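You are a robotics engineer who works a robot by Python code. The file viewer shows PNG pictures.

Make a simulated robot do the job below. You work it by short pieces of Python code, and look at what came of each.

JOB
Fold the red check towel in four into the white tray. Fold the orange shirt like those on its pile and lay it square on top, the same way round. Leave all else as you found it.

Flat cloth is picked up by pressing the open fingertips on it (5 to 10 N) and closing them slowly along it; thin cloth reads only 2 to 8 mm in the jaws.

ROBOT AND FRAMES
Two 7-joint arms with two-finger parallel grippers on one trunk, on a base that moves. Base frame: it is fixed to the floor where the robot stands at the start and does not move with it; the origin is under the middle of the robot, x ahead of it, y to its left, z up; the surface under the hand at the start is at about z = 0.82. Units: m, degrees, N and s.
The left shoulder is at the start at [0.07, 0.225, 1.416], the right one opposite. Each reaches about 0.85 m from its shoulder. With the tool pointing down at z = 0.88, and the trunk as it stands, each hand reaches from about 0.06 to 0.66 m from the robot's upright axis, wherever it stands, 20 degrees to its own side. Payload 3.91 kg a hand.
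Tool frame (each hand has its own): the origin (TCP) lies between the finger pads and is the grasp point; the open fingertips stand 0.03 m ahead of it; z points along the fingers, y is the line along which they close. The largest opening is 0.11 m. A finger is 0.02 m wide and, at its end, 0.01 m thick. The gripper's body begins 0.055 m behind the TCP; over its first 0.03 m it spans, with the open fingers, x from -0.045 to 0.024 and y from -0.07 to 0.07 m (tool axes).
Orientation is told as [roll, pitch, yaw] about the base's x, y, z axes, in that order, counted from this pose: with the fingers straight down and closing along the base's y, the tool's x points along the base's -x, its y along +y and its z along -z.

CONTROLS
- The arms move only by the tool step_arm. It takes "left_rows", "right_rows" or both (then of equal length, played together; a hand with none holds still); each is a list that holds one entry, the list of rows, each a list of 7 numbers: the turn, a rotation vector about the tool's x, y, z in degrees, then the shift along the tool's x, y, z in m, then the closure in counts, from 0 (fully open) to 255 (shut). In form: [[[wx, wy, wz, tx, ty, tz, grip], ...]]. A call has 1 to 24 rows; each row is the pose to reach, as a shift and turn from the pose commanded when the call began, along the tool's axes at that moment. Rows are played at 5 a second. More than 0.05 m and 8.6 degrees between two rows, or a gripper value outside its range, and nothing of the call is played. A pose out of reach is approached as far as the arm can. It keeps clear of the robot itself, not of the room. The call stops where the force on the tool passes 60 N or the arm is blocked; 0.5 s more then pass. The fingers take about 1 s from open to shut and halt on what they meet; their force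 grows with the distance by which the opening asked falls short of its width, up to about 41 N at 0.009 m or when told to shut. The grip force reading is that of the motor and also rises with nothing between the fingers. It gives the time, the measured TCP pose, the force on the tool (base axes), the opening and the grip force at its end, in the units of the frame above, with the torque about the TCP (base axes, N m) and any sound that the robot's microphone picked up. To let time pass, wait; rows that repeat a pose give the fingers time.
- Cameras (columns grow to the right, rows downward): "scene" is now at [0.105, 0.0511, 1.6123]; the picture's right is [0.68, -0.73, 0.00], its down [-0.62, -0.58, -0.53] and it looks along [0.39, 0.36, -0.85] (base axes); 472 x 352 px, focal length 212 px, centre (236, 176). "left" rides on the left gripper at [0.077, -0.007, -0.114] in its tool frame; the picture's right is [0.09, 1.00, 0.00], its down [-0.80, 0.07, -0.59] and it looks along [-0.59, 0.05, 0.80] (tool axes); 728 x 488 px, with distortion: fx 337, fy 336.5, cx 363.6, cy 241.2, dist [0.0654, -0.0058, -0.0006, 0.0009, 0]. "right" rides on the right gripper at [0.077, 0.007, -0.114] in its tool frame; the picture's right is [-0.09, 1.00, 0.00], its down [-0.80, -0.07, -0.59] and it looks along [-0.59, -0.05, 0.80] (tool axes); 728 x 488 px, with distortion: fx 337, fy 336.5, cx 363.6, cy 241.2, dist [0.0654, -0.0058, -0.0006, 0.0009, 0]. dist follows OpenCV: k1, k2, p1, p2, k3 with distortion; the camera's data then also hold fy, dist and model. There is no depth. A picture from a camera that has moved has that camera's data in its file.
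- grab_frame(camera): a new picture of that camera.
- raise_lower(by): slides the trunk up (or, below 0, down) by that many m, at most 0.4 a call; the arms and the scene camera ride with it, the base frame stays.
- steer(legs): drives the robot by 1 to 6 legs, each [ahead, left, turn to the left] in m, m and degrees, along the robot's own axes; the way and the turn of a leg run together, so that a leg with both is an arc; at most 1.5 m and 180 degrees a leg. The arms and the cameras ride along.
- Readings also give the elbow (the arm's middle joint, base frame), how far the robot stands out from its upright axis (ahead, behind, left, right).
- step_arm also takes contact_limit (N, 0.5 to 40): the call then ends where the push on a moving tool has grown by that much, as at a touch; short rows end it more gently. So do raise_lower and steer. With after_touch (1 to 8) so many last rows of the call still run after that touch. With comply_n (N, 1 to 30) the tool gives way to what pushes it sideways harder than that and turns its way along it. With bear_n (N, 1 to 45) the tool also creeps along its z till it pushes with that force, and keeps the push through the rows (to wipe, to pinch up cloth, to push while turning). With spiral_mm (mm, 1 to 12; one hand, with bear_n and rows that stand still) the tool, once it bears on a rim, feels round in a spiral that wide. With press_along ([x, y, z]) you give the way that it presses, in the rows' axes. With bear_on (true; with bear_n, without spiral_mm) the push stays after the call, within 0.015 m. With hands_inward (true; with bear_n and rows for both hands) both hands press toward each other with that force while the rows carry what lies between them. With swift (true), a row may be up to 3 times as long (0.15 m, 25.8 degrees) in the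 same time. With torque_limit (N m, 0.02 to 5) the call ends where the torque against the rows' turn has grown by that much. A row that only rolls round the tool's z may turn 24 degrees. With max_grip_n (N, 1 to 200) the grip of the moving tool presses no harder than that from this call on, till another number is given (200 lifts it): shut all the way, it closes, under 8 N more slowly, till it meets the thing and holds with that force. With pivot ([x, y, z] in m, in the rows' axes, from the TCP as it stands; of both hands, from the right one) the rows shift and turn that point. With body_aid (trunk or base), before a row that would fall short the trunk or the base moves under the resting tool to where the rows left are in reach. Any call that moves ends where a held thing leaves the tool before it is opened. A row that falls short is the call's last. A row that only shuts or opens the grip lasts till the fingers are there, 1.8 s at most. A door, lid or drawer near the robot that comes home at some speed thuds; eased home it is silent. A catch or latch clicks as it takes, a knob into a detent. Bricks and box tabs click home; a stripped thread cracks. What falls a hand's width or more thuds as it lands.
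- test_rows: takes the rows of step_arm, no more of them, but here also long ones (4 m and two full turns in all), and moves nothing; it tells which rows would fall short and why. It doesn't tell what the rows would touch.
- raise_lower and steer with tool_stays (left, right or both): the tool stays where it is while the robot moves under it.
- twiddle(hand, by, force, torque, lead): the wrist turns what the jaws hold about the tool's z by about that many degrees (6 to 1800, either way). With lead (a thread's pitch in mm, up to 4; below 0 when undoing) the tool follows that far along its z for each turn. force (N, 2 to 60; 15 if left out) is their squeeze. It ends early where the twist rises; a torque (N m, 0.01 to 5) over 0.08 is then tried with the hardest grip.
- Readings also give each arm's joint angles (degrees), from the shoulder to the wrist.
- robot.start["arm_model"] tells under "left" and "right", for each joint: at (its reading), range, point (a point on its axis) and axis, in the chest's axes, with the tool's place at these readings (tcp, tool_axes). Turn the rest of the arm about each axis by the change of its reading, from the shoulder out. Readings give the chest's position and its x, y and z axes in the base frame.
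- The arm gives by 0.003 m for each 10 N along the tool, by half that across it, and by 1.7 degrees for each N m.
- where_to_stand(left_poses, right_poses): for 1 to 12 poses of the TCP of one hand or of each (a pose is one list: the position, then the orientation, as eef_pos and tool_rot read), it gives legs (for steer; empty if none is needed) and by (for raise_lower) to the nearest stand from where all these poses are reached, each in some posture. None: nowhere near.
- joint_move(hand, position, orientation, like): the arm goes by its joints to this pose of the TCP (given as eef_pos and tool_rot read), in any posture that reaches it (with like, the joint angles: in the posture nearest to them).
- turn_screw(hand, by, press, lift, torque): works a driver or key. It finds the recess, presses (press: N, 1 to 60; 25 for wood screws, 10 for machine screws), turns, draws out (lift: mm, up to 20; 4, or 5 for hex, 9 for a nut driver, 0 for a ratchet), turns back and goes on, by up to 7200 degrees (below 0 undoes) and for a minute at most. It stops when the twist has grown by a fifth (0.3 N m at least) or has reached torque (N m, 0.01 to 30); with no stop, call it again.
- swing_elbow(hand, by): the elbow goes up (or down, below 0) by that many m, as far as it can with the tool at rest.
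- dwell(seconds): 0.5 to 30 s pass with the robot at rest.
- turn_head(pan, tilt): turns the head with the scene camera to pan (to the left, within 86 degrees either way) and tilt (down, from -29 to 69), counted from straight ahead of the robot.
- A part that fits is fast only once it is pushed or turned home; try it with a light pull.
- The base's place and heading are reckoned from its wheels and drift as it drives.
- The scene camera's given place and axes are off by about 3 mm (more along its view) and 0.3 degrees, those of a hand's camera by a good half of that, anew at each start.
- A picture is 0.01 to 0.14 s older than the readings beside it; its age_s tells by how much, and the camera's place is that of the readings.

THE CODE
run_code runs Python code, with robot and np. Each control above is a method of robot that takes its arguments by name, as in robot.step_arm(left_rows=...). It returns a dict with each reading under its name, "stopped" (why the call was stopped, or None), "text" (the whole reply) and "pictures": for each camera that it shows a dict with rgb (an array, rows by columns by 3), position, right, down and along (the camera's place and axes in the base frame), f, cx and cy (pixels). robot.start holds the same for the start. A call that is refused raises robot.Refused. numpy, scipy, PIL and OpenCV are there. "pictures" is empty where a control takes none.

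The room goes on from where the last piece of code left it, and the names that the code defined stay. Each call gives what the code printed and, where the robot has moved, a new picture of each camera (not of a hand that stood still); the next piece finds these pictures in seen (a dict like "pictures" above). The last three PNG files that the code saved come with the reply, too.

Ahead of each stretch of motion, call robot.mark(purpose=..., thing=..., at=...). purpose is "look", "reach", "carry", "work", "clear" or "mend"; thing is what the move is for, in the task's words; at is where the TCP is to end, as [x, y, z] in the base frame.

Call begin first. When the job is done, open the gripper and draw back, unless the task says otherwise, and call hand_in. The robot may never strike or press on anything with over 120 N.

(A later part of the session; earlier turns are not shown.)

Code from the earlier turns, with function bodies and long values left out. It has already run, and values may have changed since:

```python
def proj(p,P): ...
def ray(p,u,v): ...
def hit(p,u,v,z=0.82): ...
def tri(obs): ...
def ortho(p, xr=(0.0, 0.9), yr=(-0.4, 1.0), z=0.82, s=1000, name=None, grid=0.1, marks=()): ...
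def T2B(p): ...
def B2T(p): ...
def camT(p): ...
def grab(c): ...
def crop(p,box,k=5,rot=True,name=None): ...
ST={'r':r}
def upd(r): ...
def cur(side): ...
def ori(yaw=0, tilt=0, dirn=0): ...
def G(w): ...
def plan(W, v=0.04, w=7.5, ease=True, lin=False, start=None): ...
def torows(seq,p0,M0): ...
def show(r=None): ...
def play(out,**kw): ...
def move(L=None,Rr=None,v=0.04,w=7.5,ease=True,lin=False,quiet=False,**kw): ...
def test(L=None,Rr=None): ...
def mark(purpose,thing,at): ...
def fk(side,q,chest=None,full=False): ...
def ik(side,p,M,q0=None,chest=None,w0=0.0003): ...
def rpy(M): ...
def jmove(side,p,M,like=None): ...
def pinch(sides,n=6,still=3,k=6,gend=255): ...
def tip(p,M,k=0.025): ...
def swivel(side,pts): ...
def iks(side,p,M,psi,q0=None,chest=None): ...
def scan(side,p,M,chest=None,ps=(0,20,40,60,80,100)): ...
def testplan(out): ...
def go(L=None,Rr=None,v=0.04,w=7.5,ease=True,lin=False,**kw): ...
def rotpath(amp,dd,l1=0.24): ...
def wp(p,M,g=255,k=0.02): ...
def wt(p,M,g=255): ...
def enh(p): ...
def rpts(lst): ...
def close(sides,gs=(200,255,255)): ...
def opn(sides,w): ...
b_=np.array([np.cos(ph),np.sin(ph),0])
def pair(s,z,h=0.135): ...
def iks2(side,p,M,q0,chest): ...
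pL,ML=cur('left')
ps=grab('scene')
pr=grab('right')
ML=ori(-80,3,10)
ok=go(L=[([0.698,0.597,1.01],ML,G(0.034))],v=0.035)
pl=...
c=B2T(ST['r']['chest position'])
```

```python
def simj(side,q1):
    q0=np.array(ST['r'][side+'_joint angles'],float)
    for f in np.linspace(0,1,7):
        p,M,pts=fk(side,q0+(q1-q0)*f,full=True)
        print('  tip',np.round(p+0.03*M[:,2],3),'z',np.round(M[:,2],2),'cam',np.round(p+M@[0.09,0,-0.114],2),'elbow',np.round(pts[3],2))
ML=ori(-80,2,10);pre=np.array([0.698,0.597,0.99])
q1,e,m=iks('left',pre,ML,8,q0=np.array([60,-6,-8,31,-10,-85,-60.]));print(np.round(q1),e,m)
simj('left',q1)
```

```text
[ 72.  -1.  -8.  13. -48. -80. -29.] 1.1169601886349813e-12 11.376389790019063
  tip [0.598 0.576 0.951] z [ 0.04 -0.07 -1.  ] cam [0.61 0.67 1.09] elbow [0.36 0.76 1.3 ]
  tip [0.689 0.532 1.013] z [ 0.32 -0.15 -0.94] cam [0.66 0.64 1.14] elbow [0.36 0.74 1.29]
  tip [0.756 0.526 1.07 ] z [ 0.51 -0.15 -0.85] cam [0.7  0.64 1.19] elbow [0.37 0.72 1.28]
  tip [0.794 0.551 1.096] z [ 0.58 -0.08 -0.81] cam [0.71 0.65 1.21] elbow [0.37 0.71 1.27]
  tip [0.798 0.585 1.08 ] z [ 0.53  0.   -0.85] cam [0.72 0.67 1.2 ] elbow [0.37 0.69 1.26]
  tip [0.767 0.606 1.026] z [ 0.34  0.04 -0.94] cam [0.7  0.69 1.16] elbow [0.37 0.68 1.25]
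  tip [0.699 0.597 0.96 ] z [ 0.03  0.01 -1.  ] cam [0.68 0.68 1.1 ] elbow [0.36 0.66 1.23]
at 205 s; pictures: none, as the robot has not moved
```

```python
q1,e,m=iks('left',pre,ML,0,q0=np.array([58,-5,-3,36,-9,-92,-66.]));print(np.round(q1),e,m)
mark('reach','orange shirt',[0.702,0.597,0.853])
jmove('left',pre,ML,like=q1)
upd(robot.raise_lower(by=-0.10,tool_stays='right'));show()
pl=grab('left');ortho(enh(pl),xr=(0.6,0.76),yr=(0.5,0.68),s=6000,z=0.826,name='a.png',grid=0.02,marks=[(0.702,0.597)])
test(L=[([0.702,0.597,0.85],ML)])
```

```text
[ 58.  -5.  -3.  37.  -9. -93. -65.] 1.2934046750449333e-10 17.79434413836728
left [0.6994 0.5967 0.9895] z [ 0.03  0.   -1.  ] y [0.98 0.17 0.03] F [ 0.7 -2.1 -1. ] gap 0.0585 gf 0.0 q [58, -5, -3, 38, -11, -94, -63]
right [0.7359 0.2925 0.8747] z [ 0.55  0.39 -0.74] y [ 0.25 -0.92 -0.29] F [ 0.3  0.1 -1.9] gap 0.003 gf 33.1 q [73, 23, -110, 44, -17, 11, -66]
t 209.0 chest z 1.3046 stopped None []
left [0.6991 0.5972 0.8899] z [ 0.03  0.01 -1.  ] y [0.98 0.18 0.03] F [ 1.6 -0.3 -1.5] gap 0.0585 gf 0.1 q [58, -5, -3, 38, -10, -94, -64]
right [0.7357 0.2923 0.8751] z [ 0.55  0.39 -0.74] y [ 0.26 -0.92 -0.29] F [-0.9  0.4 -0.7] gap 0.003 gf 33.2 q [86, 31, -111, 60, -25, 8, -61]
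t 211.0 chest z 1.2057 stopped None []
every row is in reach
at 211 s; pictures: scene, left, a.png
```

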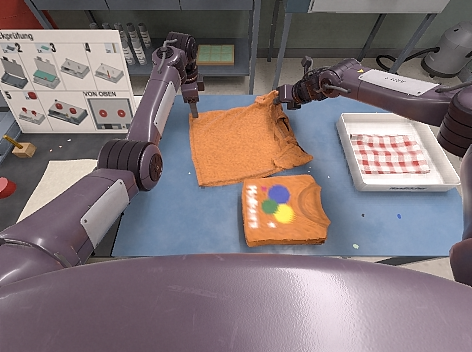

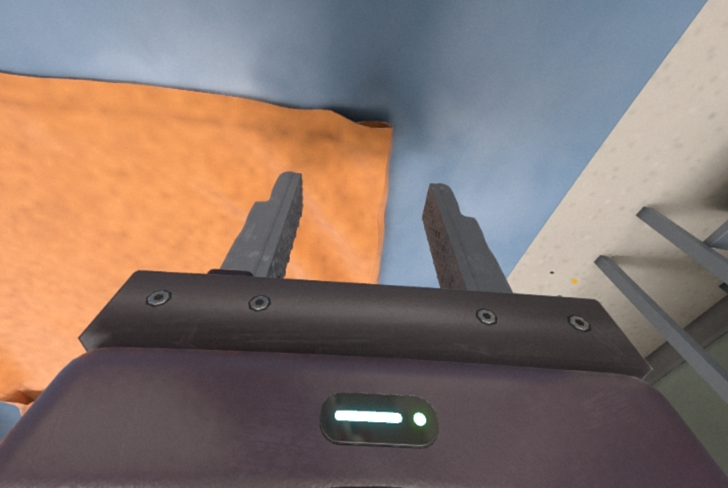

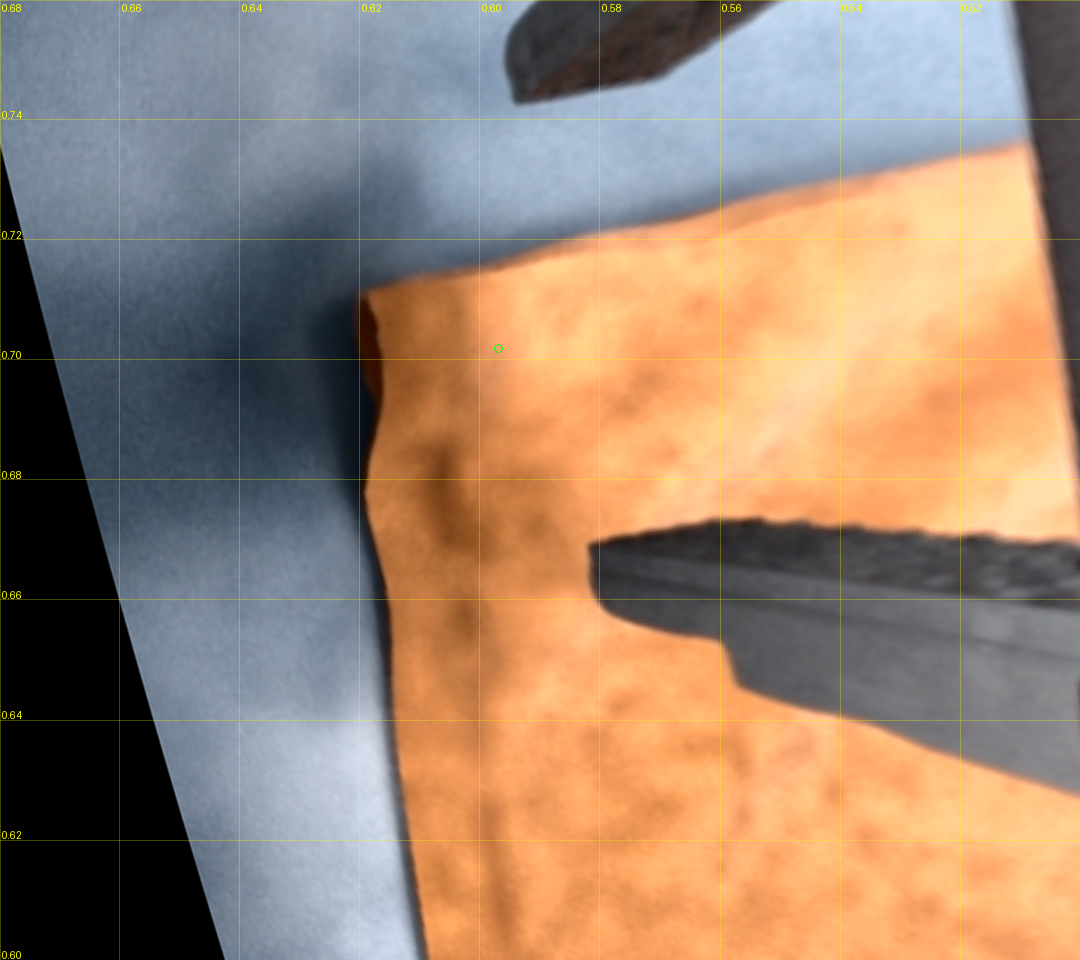

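```python
mark('reach','orange shirt',[0.704,0.594,0.853])
ok=go(L=[([0.704,0.594,0.875],ML,G(0.033)),([0.704,0.594,0.857],ML,G(0.033))],v=0.015)
pinch(['left'],n=6,k=5)
pl=grab('left');crop(enh(pl),(240,60,500,290),4,name='a.png')
```

```text
4 rows: every row is in reach
left [0.7021 0.5941 0.8571] z [ 0.04  0.01 -1.  ] y [0.99 0.17 0.04] F [-0.1 -1.3 -1.5] gap 0.0326 gf 0.1 q [59, -5, -4, 31, -9, -88, -64]
right [0.7359 0.2922 0.8748] z [ 0.55  0.39 -0.74] y [ 0.25 -0.92 -0.29] F [-1.3  0.4 -1.3] gap 0.003 gf 32.7 q [85, 31, -111, 60, -25, 8, -61]
t 213.2 chest z 1.2059 stopped None ["left joints allow a turn about the tool's z of: [130.0, -270.0]"]
left [0.7039 0.5933 0.8524] z [ 0.04  0.01 -1.  ] y [0.98 0.17 0.04] F [-0.3  0.7  6.8] gap 0.003 gf 39.7 q [61, -6, -5, 27, -9, -86, -64]
right [0.7354 0.292  0.8751] z [ 0.55  0.39 -0.74] y [ 0.25 -0.92 -0.29] F [-0.8  0.3 -0.9] gap 0.003 gf 32.7 q [85, 31, -111, 60, -25, 8, -61]
t 221.2 chest z 1.206 stopped None ["left joints allow a turn about the tool's z of: [120.0, -270.0]"]
at 221 s; pictures: scene, left, a.png
```

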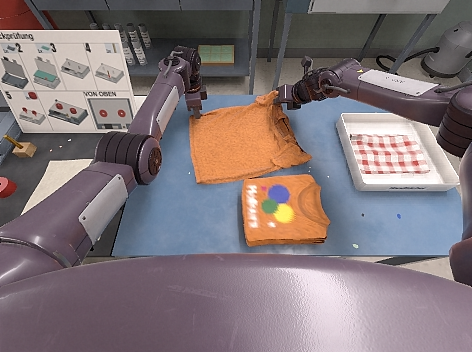

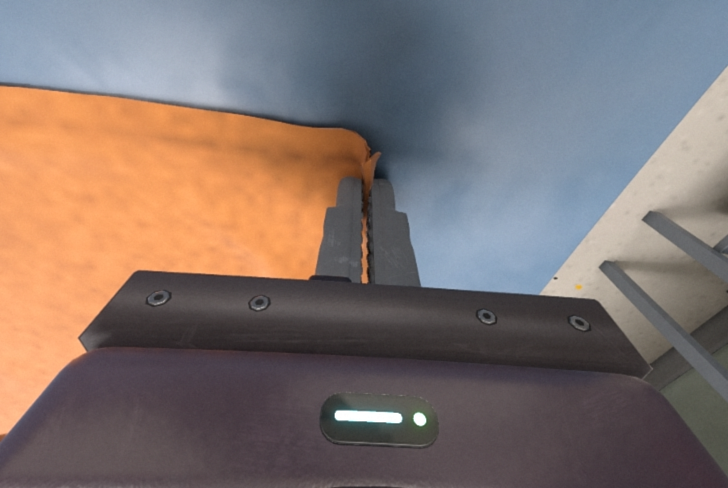

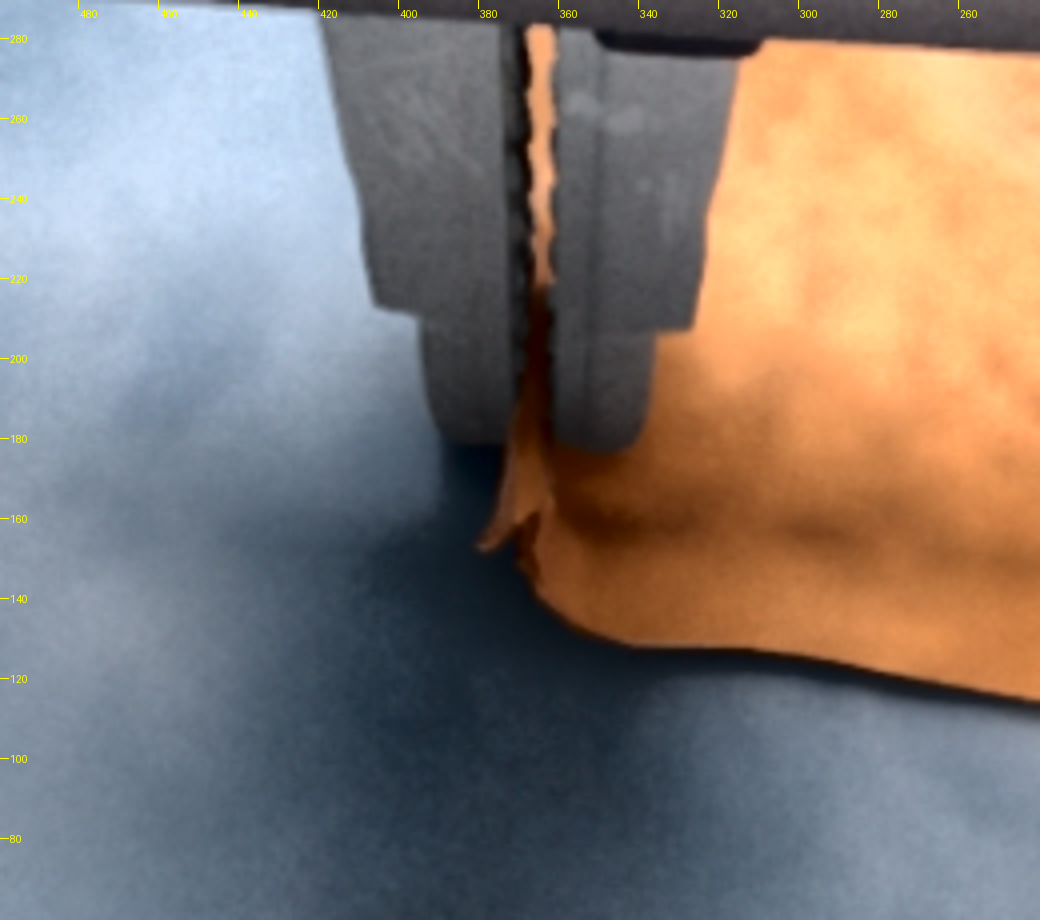

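```python
pL,_=cur('left');t0=pL+0.03*ML[:,2];t0[2]=0.822
def Lp(db,z,tl): return wt([*(t0+db*b_)[:2],z],ori(-80,tl,10))
WL=[Lp(-0.008,0.846,12),Lp(-0.025,0.858,24),Lp(-0.048,0.857,34),Lp(-0.068,0.846,40)]
WR=[wp([0.735,0.294,0.885],ori(218,50,45)),wp([0.715,0.288,0.902],ori(248,55,58)),wp([0.69,0.282,0.897],ori(278,55,70)),wp([0.664,0.277,0.872],ori(302,52,78))]
q,e,ea=ik('left',WL[-1][0],WL[-1][1]);print(np.round(q),np.round(fk('left',q,full=True)[2][3],2))
mark('work','orange shirt',WL[-1][0])
ok=go(L=WL,Rr=WR,v=0.02,w=7)
if ok:
    ps=grab('scene');pr=grab('right');pl=grab('left')
    ortho(enh(ps),xr=(0.38,0.86),yr=(0.14,0.70),s=2400,z=0.832,name='a.png',grid=0.05)
    ortho(enh(pl),xr=(0.38,0.86),yr=(0.14,0.70),s=2400,z=0.832,name='b.png',grid=0.05)
```

```text
[ 23.  15. -33.  93.   7. -74. -53.] [0.2  0.74 0.94]
17 rows: every row is in reach
left [0.6189 0.5789 0.8657] z [ 0.63  0.11 -0.77] y [0.76 0.14 0.64] F [1.2 0.6 0. ] gap 0.0026 gf 38.4 q [23, 17, -34, 94, 1, -74, -46]
right [0.6611 0.2631 0.8837] z [ 0.16  0.77 -0.62] y [0.79 0.27 0.55] F [ 0.5  0.  -0.4] gap 0.003 gf 32.5 q [92, 34, -138, 57, 11, 51, -141]
t 225.8 chest z 1.2059 stopped None ["left joints allow a turn about the tool's z of: [260.0, -120.0]", "right joints allow a turn about the tool's z of: [360.0, -40.0]"]
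at 226 s; pictures: scene, right, left, a.png, b.png
```

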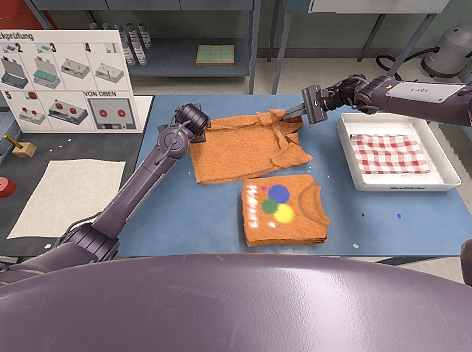

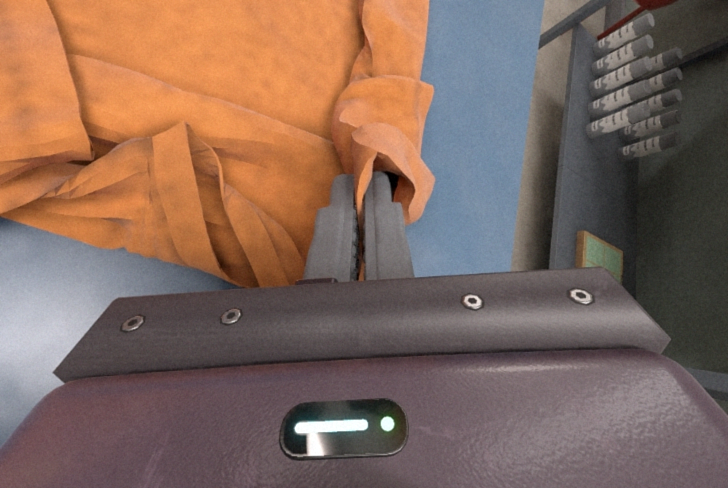

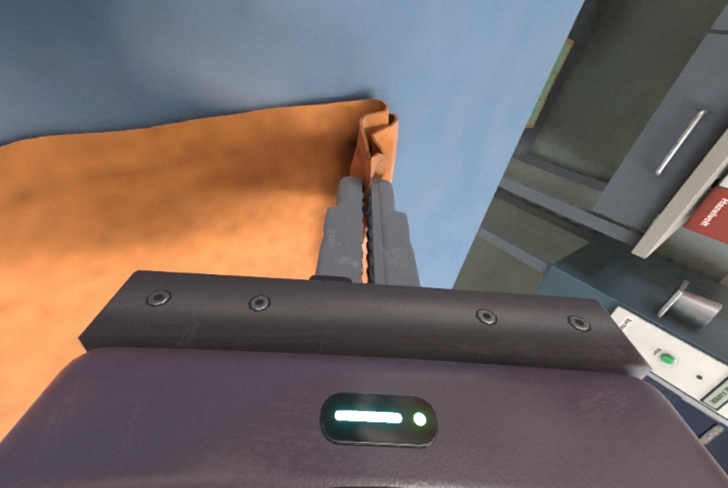

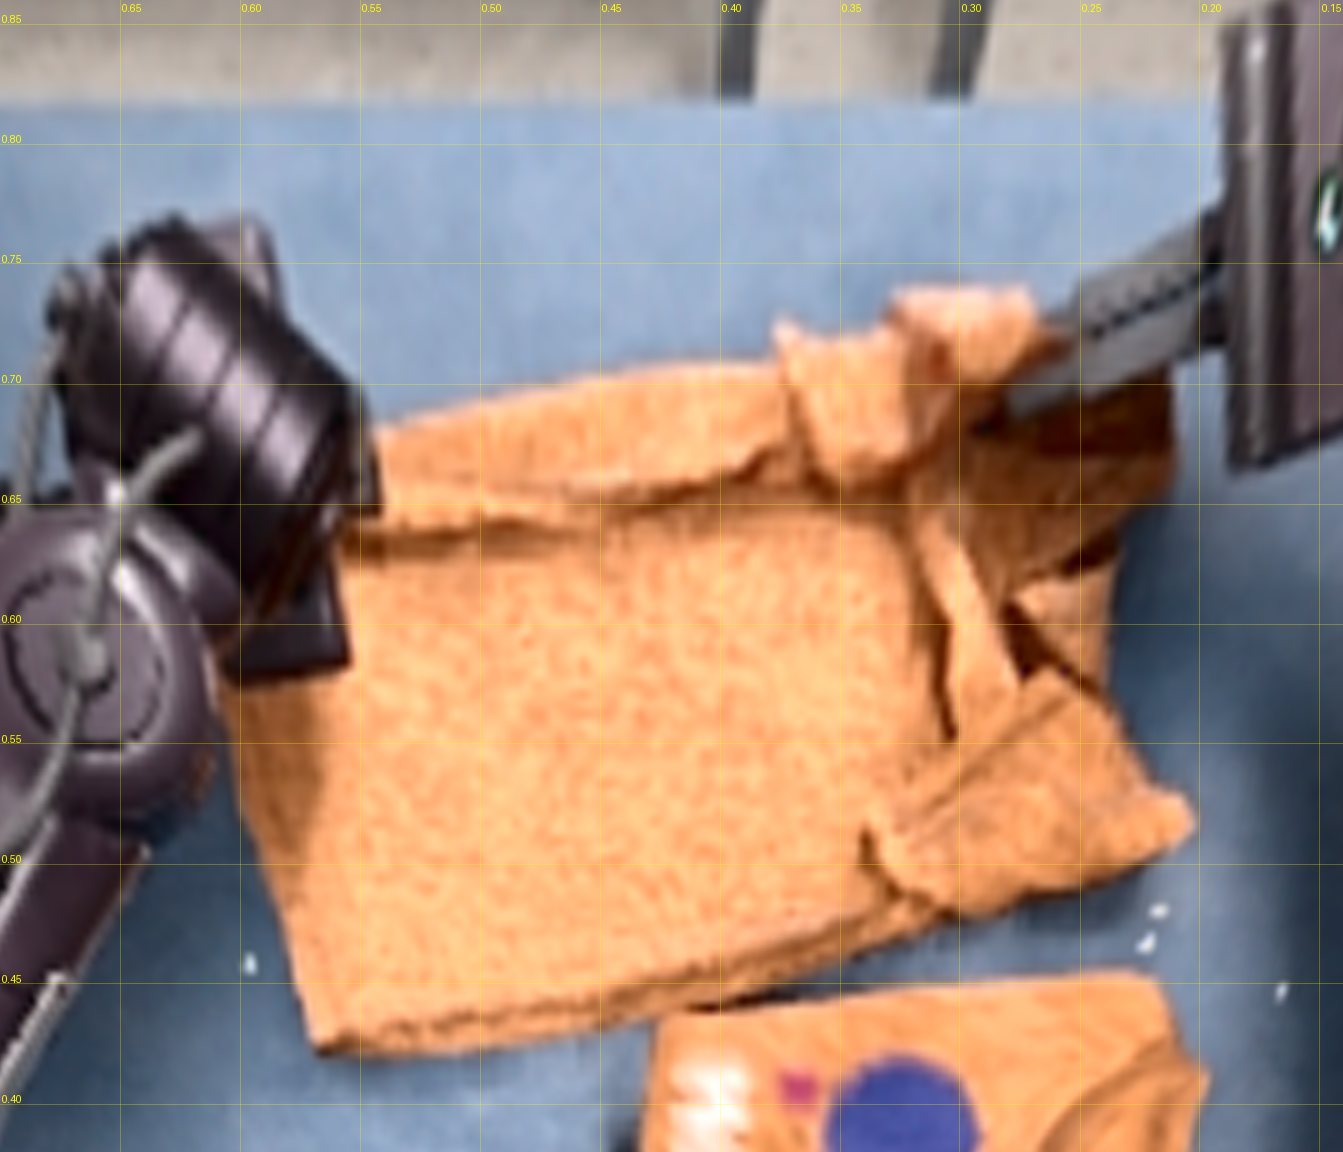

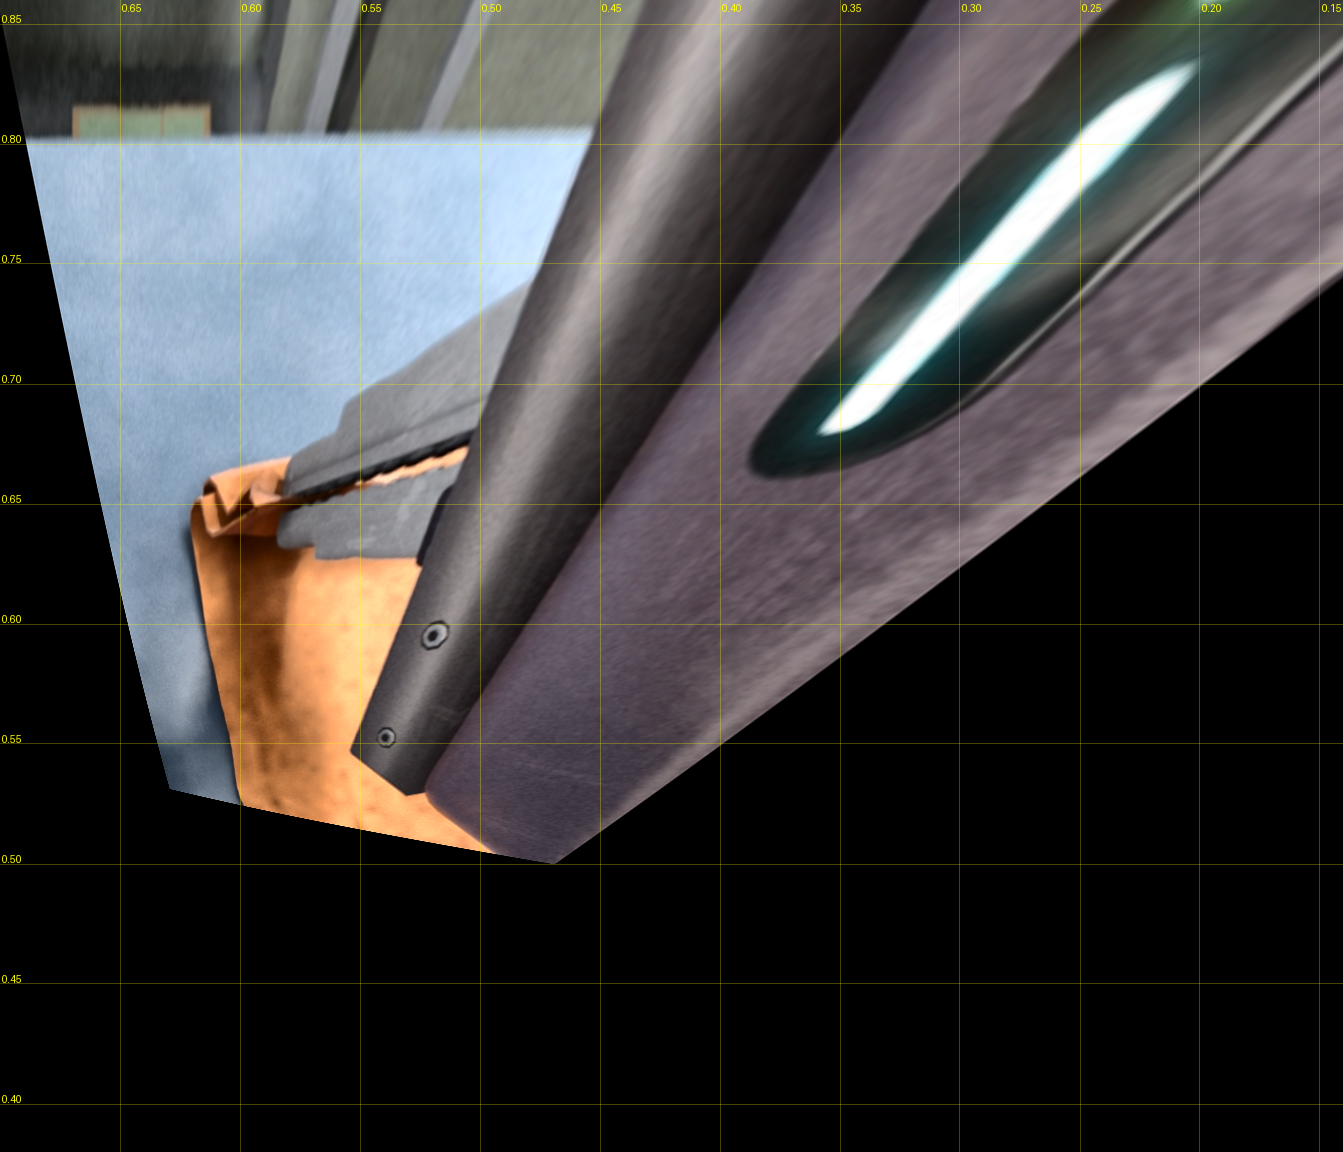

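```python
PR21,PS21=pr,ps
crop(enh(pr),(0,0,460,300),3,rot=False,name='a.png')
ortho(enh(pr),xr=(0.46,0.76),yr=(0.17,0.47),s=3600,z=0.84,name='b.png',grid=0.05)
crop(enh(ps),(240,95,330,180),12,rot=False,name='c.png')
```

```text
at 226 s; pictures: a.png, b.png, c.png
```

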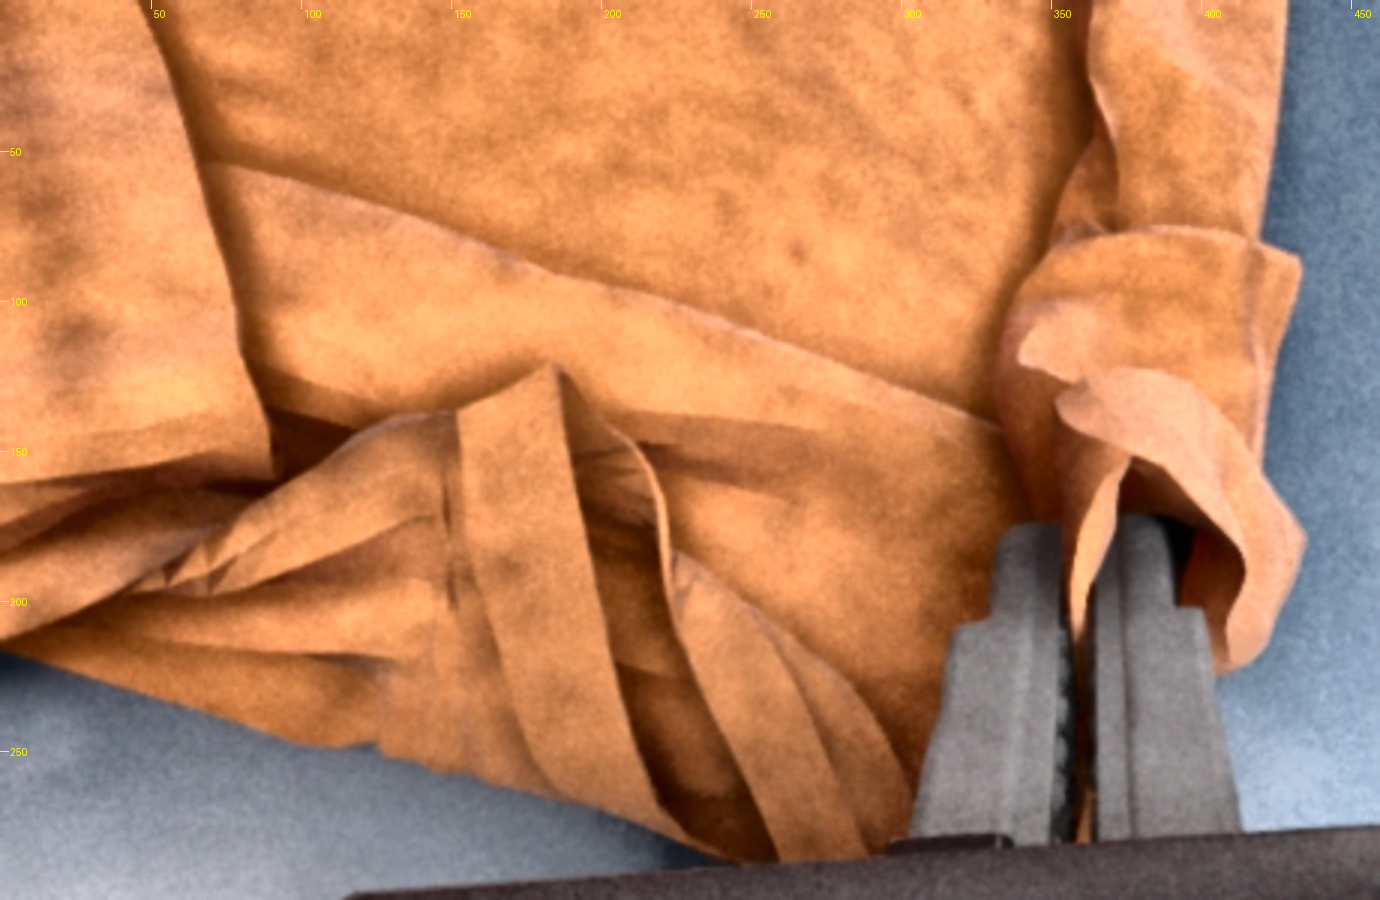

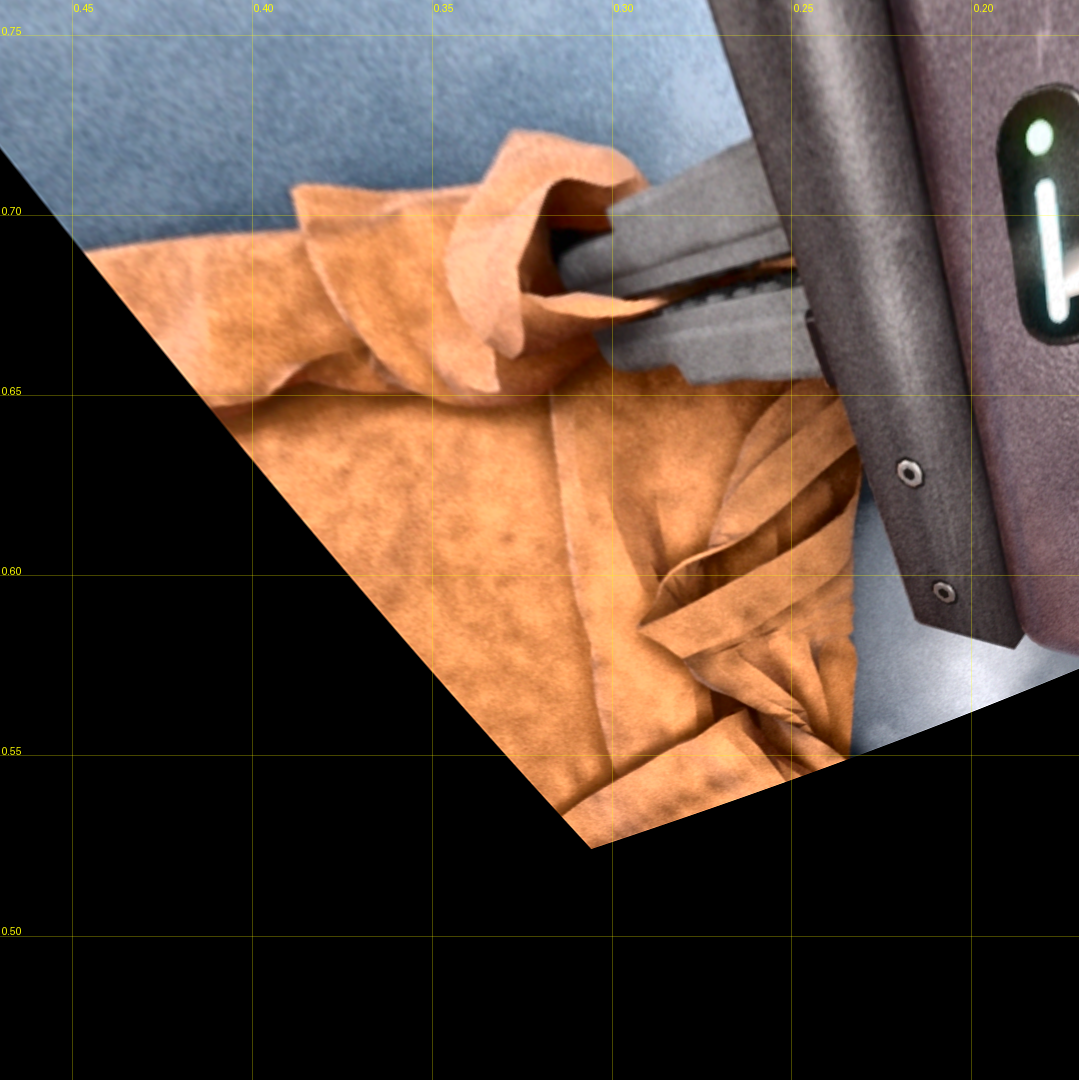

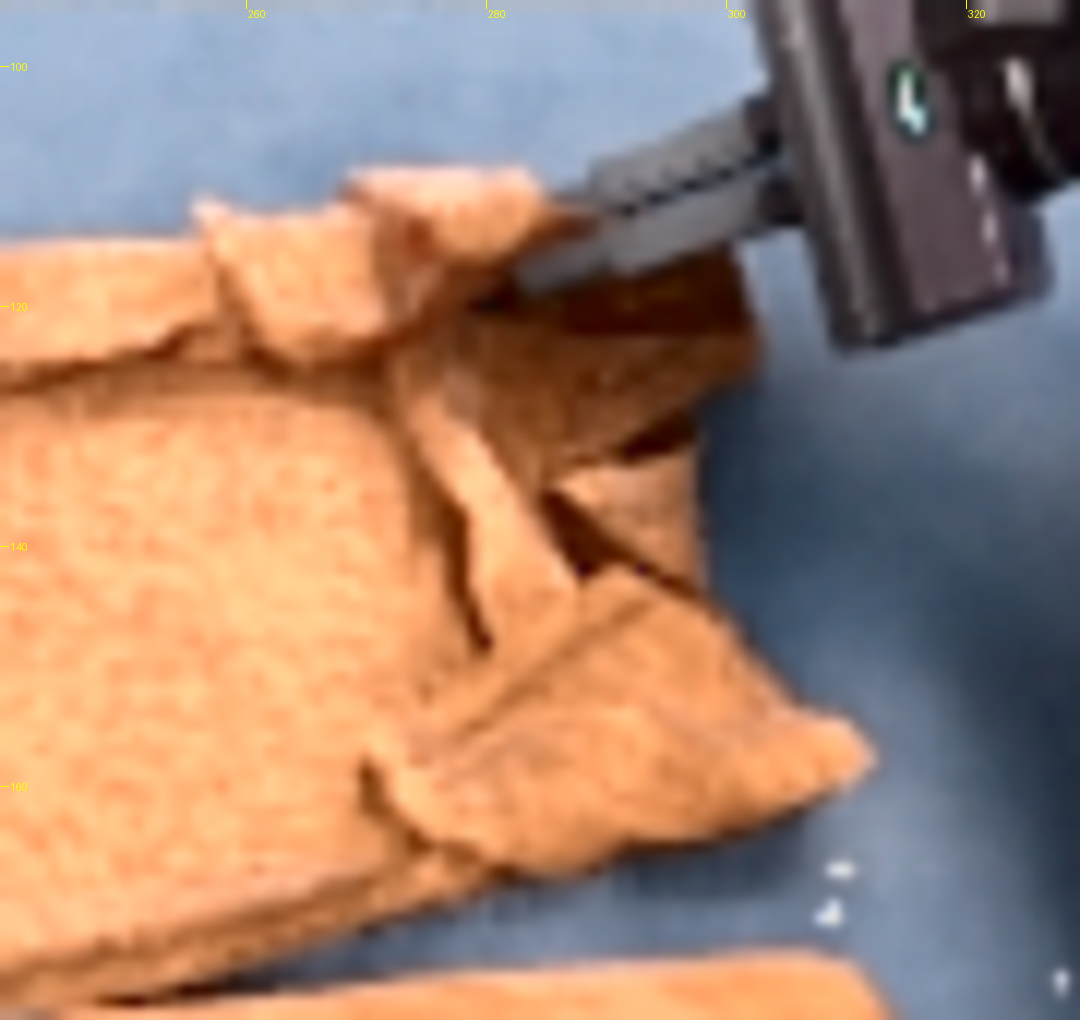

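```python
MR=ori(295,50,75)
W=[wp([0.668,0.25,0.876],ori(298,51,76)),wp([0.672,0.228,0.872],MR)]
mark('mend','orange shirt',W[-1][0])
ok=go(Rr=W,v=0.012)
ps=grab('scene');pr=grab('right')
ortho(enh(ps),xr=(0.38,0.80),yr=(0.10,0.66),s=2400,z=0.835,name='a.png',grid=0.05)
crop(enh(pr),(0,0,460,300),3,rot=False,name='b.png')
```

```text
6 rows: every row is in reach
left [0.6186 0.5775 0.8658] z [ 0.63  0.1  -0.77] y [0.76 0.13 0.64] F [ 0.6 -2.5 -1.5] gap 0.0026 gf 39.1 q [23, 17, -34, 94, 0, -74, -46]
right [0.6677 0.2148 0.8847] z [ 0.2   0.74 -0.64] y [0.84 0.2  0.5 ] F [ 0.8  4.4 -0.9] gap 0.003 gf 33.0 q [92, 37, -138, 53, 9, 54, -138]
t 227.4 chest z 1.2059 stopped None ["right joints allow a turn about the tool's z of: [360.0, -40.0]"]
at 227 s; pictures: scene, right, a.png, b.png
```

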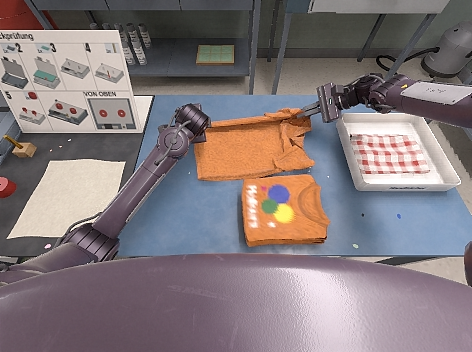

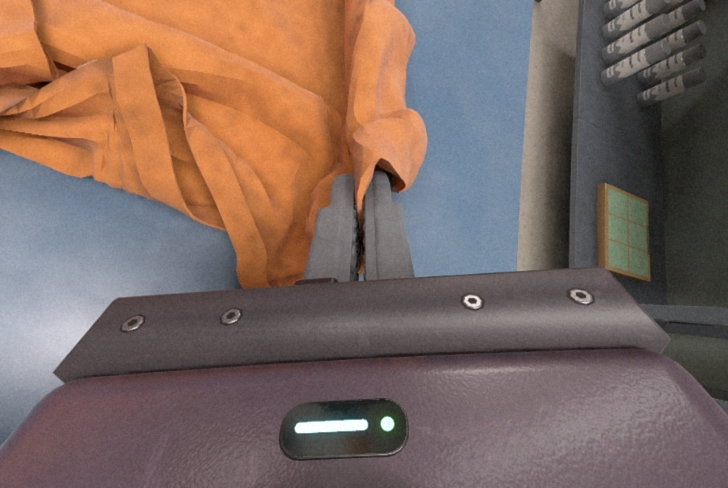

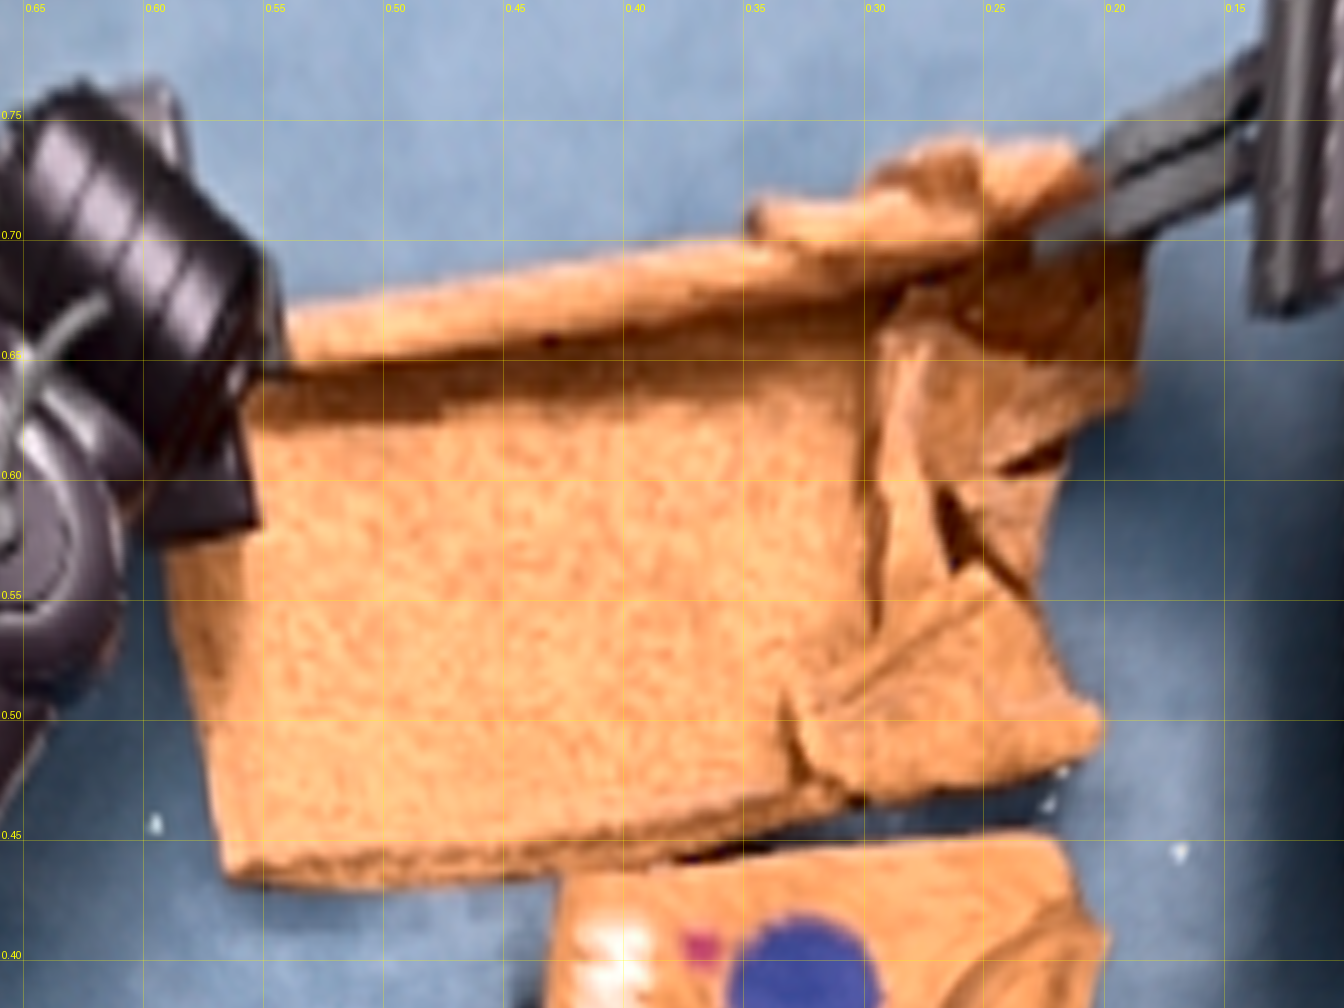

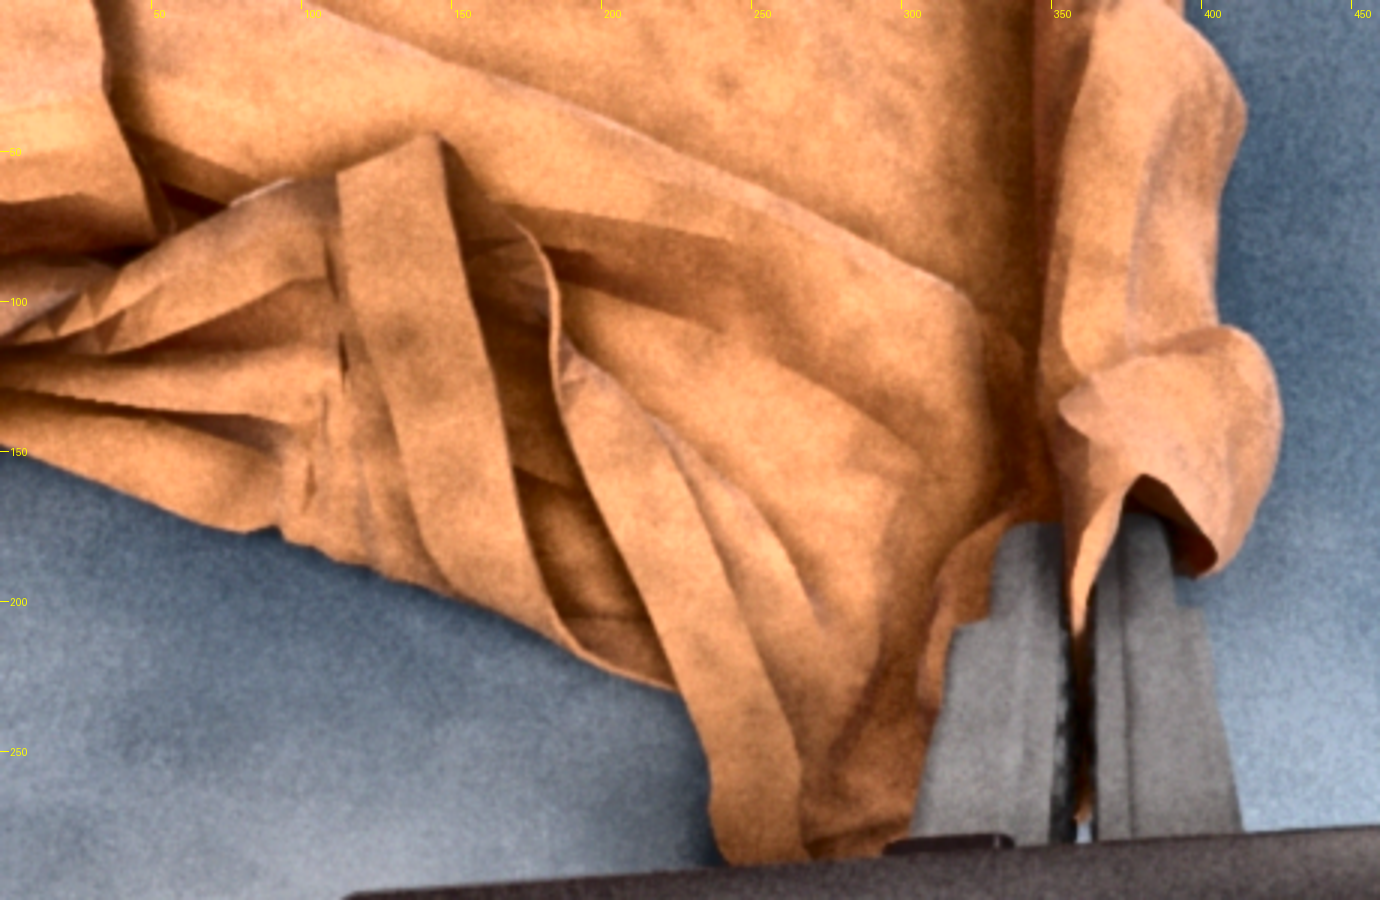

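```python
pL,ML=cur('left');pR,MR=cur('right')
mark('work','orange shirt',pR+[-0.008,0.008,-0.012])
move(L=[(pL+[-0.002,0,-0.002],ML,255)],Rr=[(pR+[-0.008,0.008,-0.012],MR,255)],v=0.01,quiet=True)
mark('clear','orange shirt',[0.58,0.2,0.98])
opn(['left','right'],0.02);pL,ML=cur('left');pR,MR=cur('right')
ok=go(L=[(pL-0.035*ML[:,2]+[0,0,-0.003],ML,G(0.022)),([0.55,0.58,0.92],ori(-80,28,10),G(0.03)),([0.50,0.58,0.95],ori(-80,18,10),G(0.05))],
      Rr=[(pR-0.04*MR[:,2],MR,G(0.025)),([0.62,0.17,0.95],ori(230,30,70),G(0.04)),([0.58,0.20,0.97],ori(120,12,60),G(0.07))],v=0.03,w=8)
ps=grab('scene');pr=grab('right');PR22,PS22=pr,ps
ortho(enh(ps),xr=(0.38,0.80),yr=(0.10,0.66),s=2400,z=0.835,name='a.png',grid=0.05)
ortho(enh(pr),xr=(0.42,0.76),yr=(0.14,0.50),s=3400,z=0.835,name='b.png',grid=0.05)
```

```text
26 rows: every row is in reach
left [0.4995 0.5797 0.9503] z [ 0.31  0.05 -0.95] y [0.94 0.16 0.31] F [ 0.   1.1 -1.7] gap 0.0485 gf 0.1 q [15, 2, -17, 115, -4, -113, -60]
right [0.5797 0.1999 0.9707] z [ 0.1   0.18 -0.98] y [-0.86 -0.48 -0.18] F [ 0.2 -0.1 -0.8] gap 0.0696 gf 0.0 q [104, 46, -106, 82, -74, 15, 8]
t 236.2 chest z 1.2055 stopped None ["left joints allow a turn about the tool's z of: [80.0, -20.0]", "right joints allow a turn about the tool's z of: [170.0, -190.0]"]
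at 236 s; pictures: scene, right, left, a.png, b.png
```

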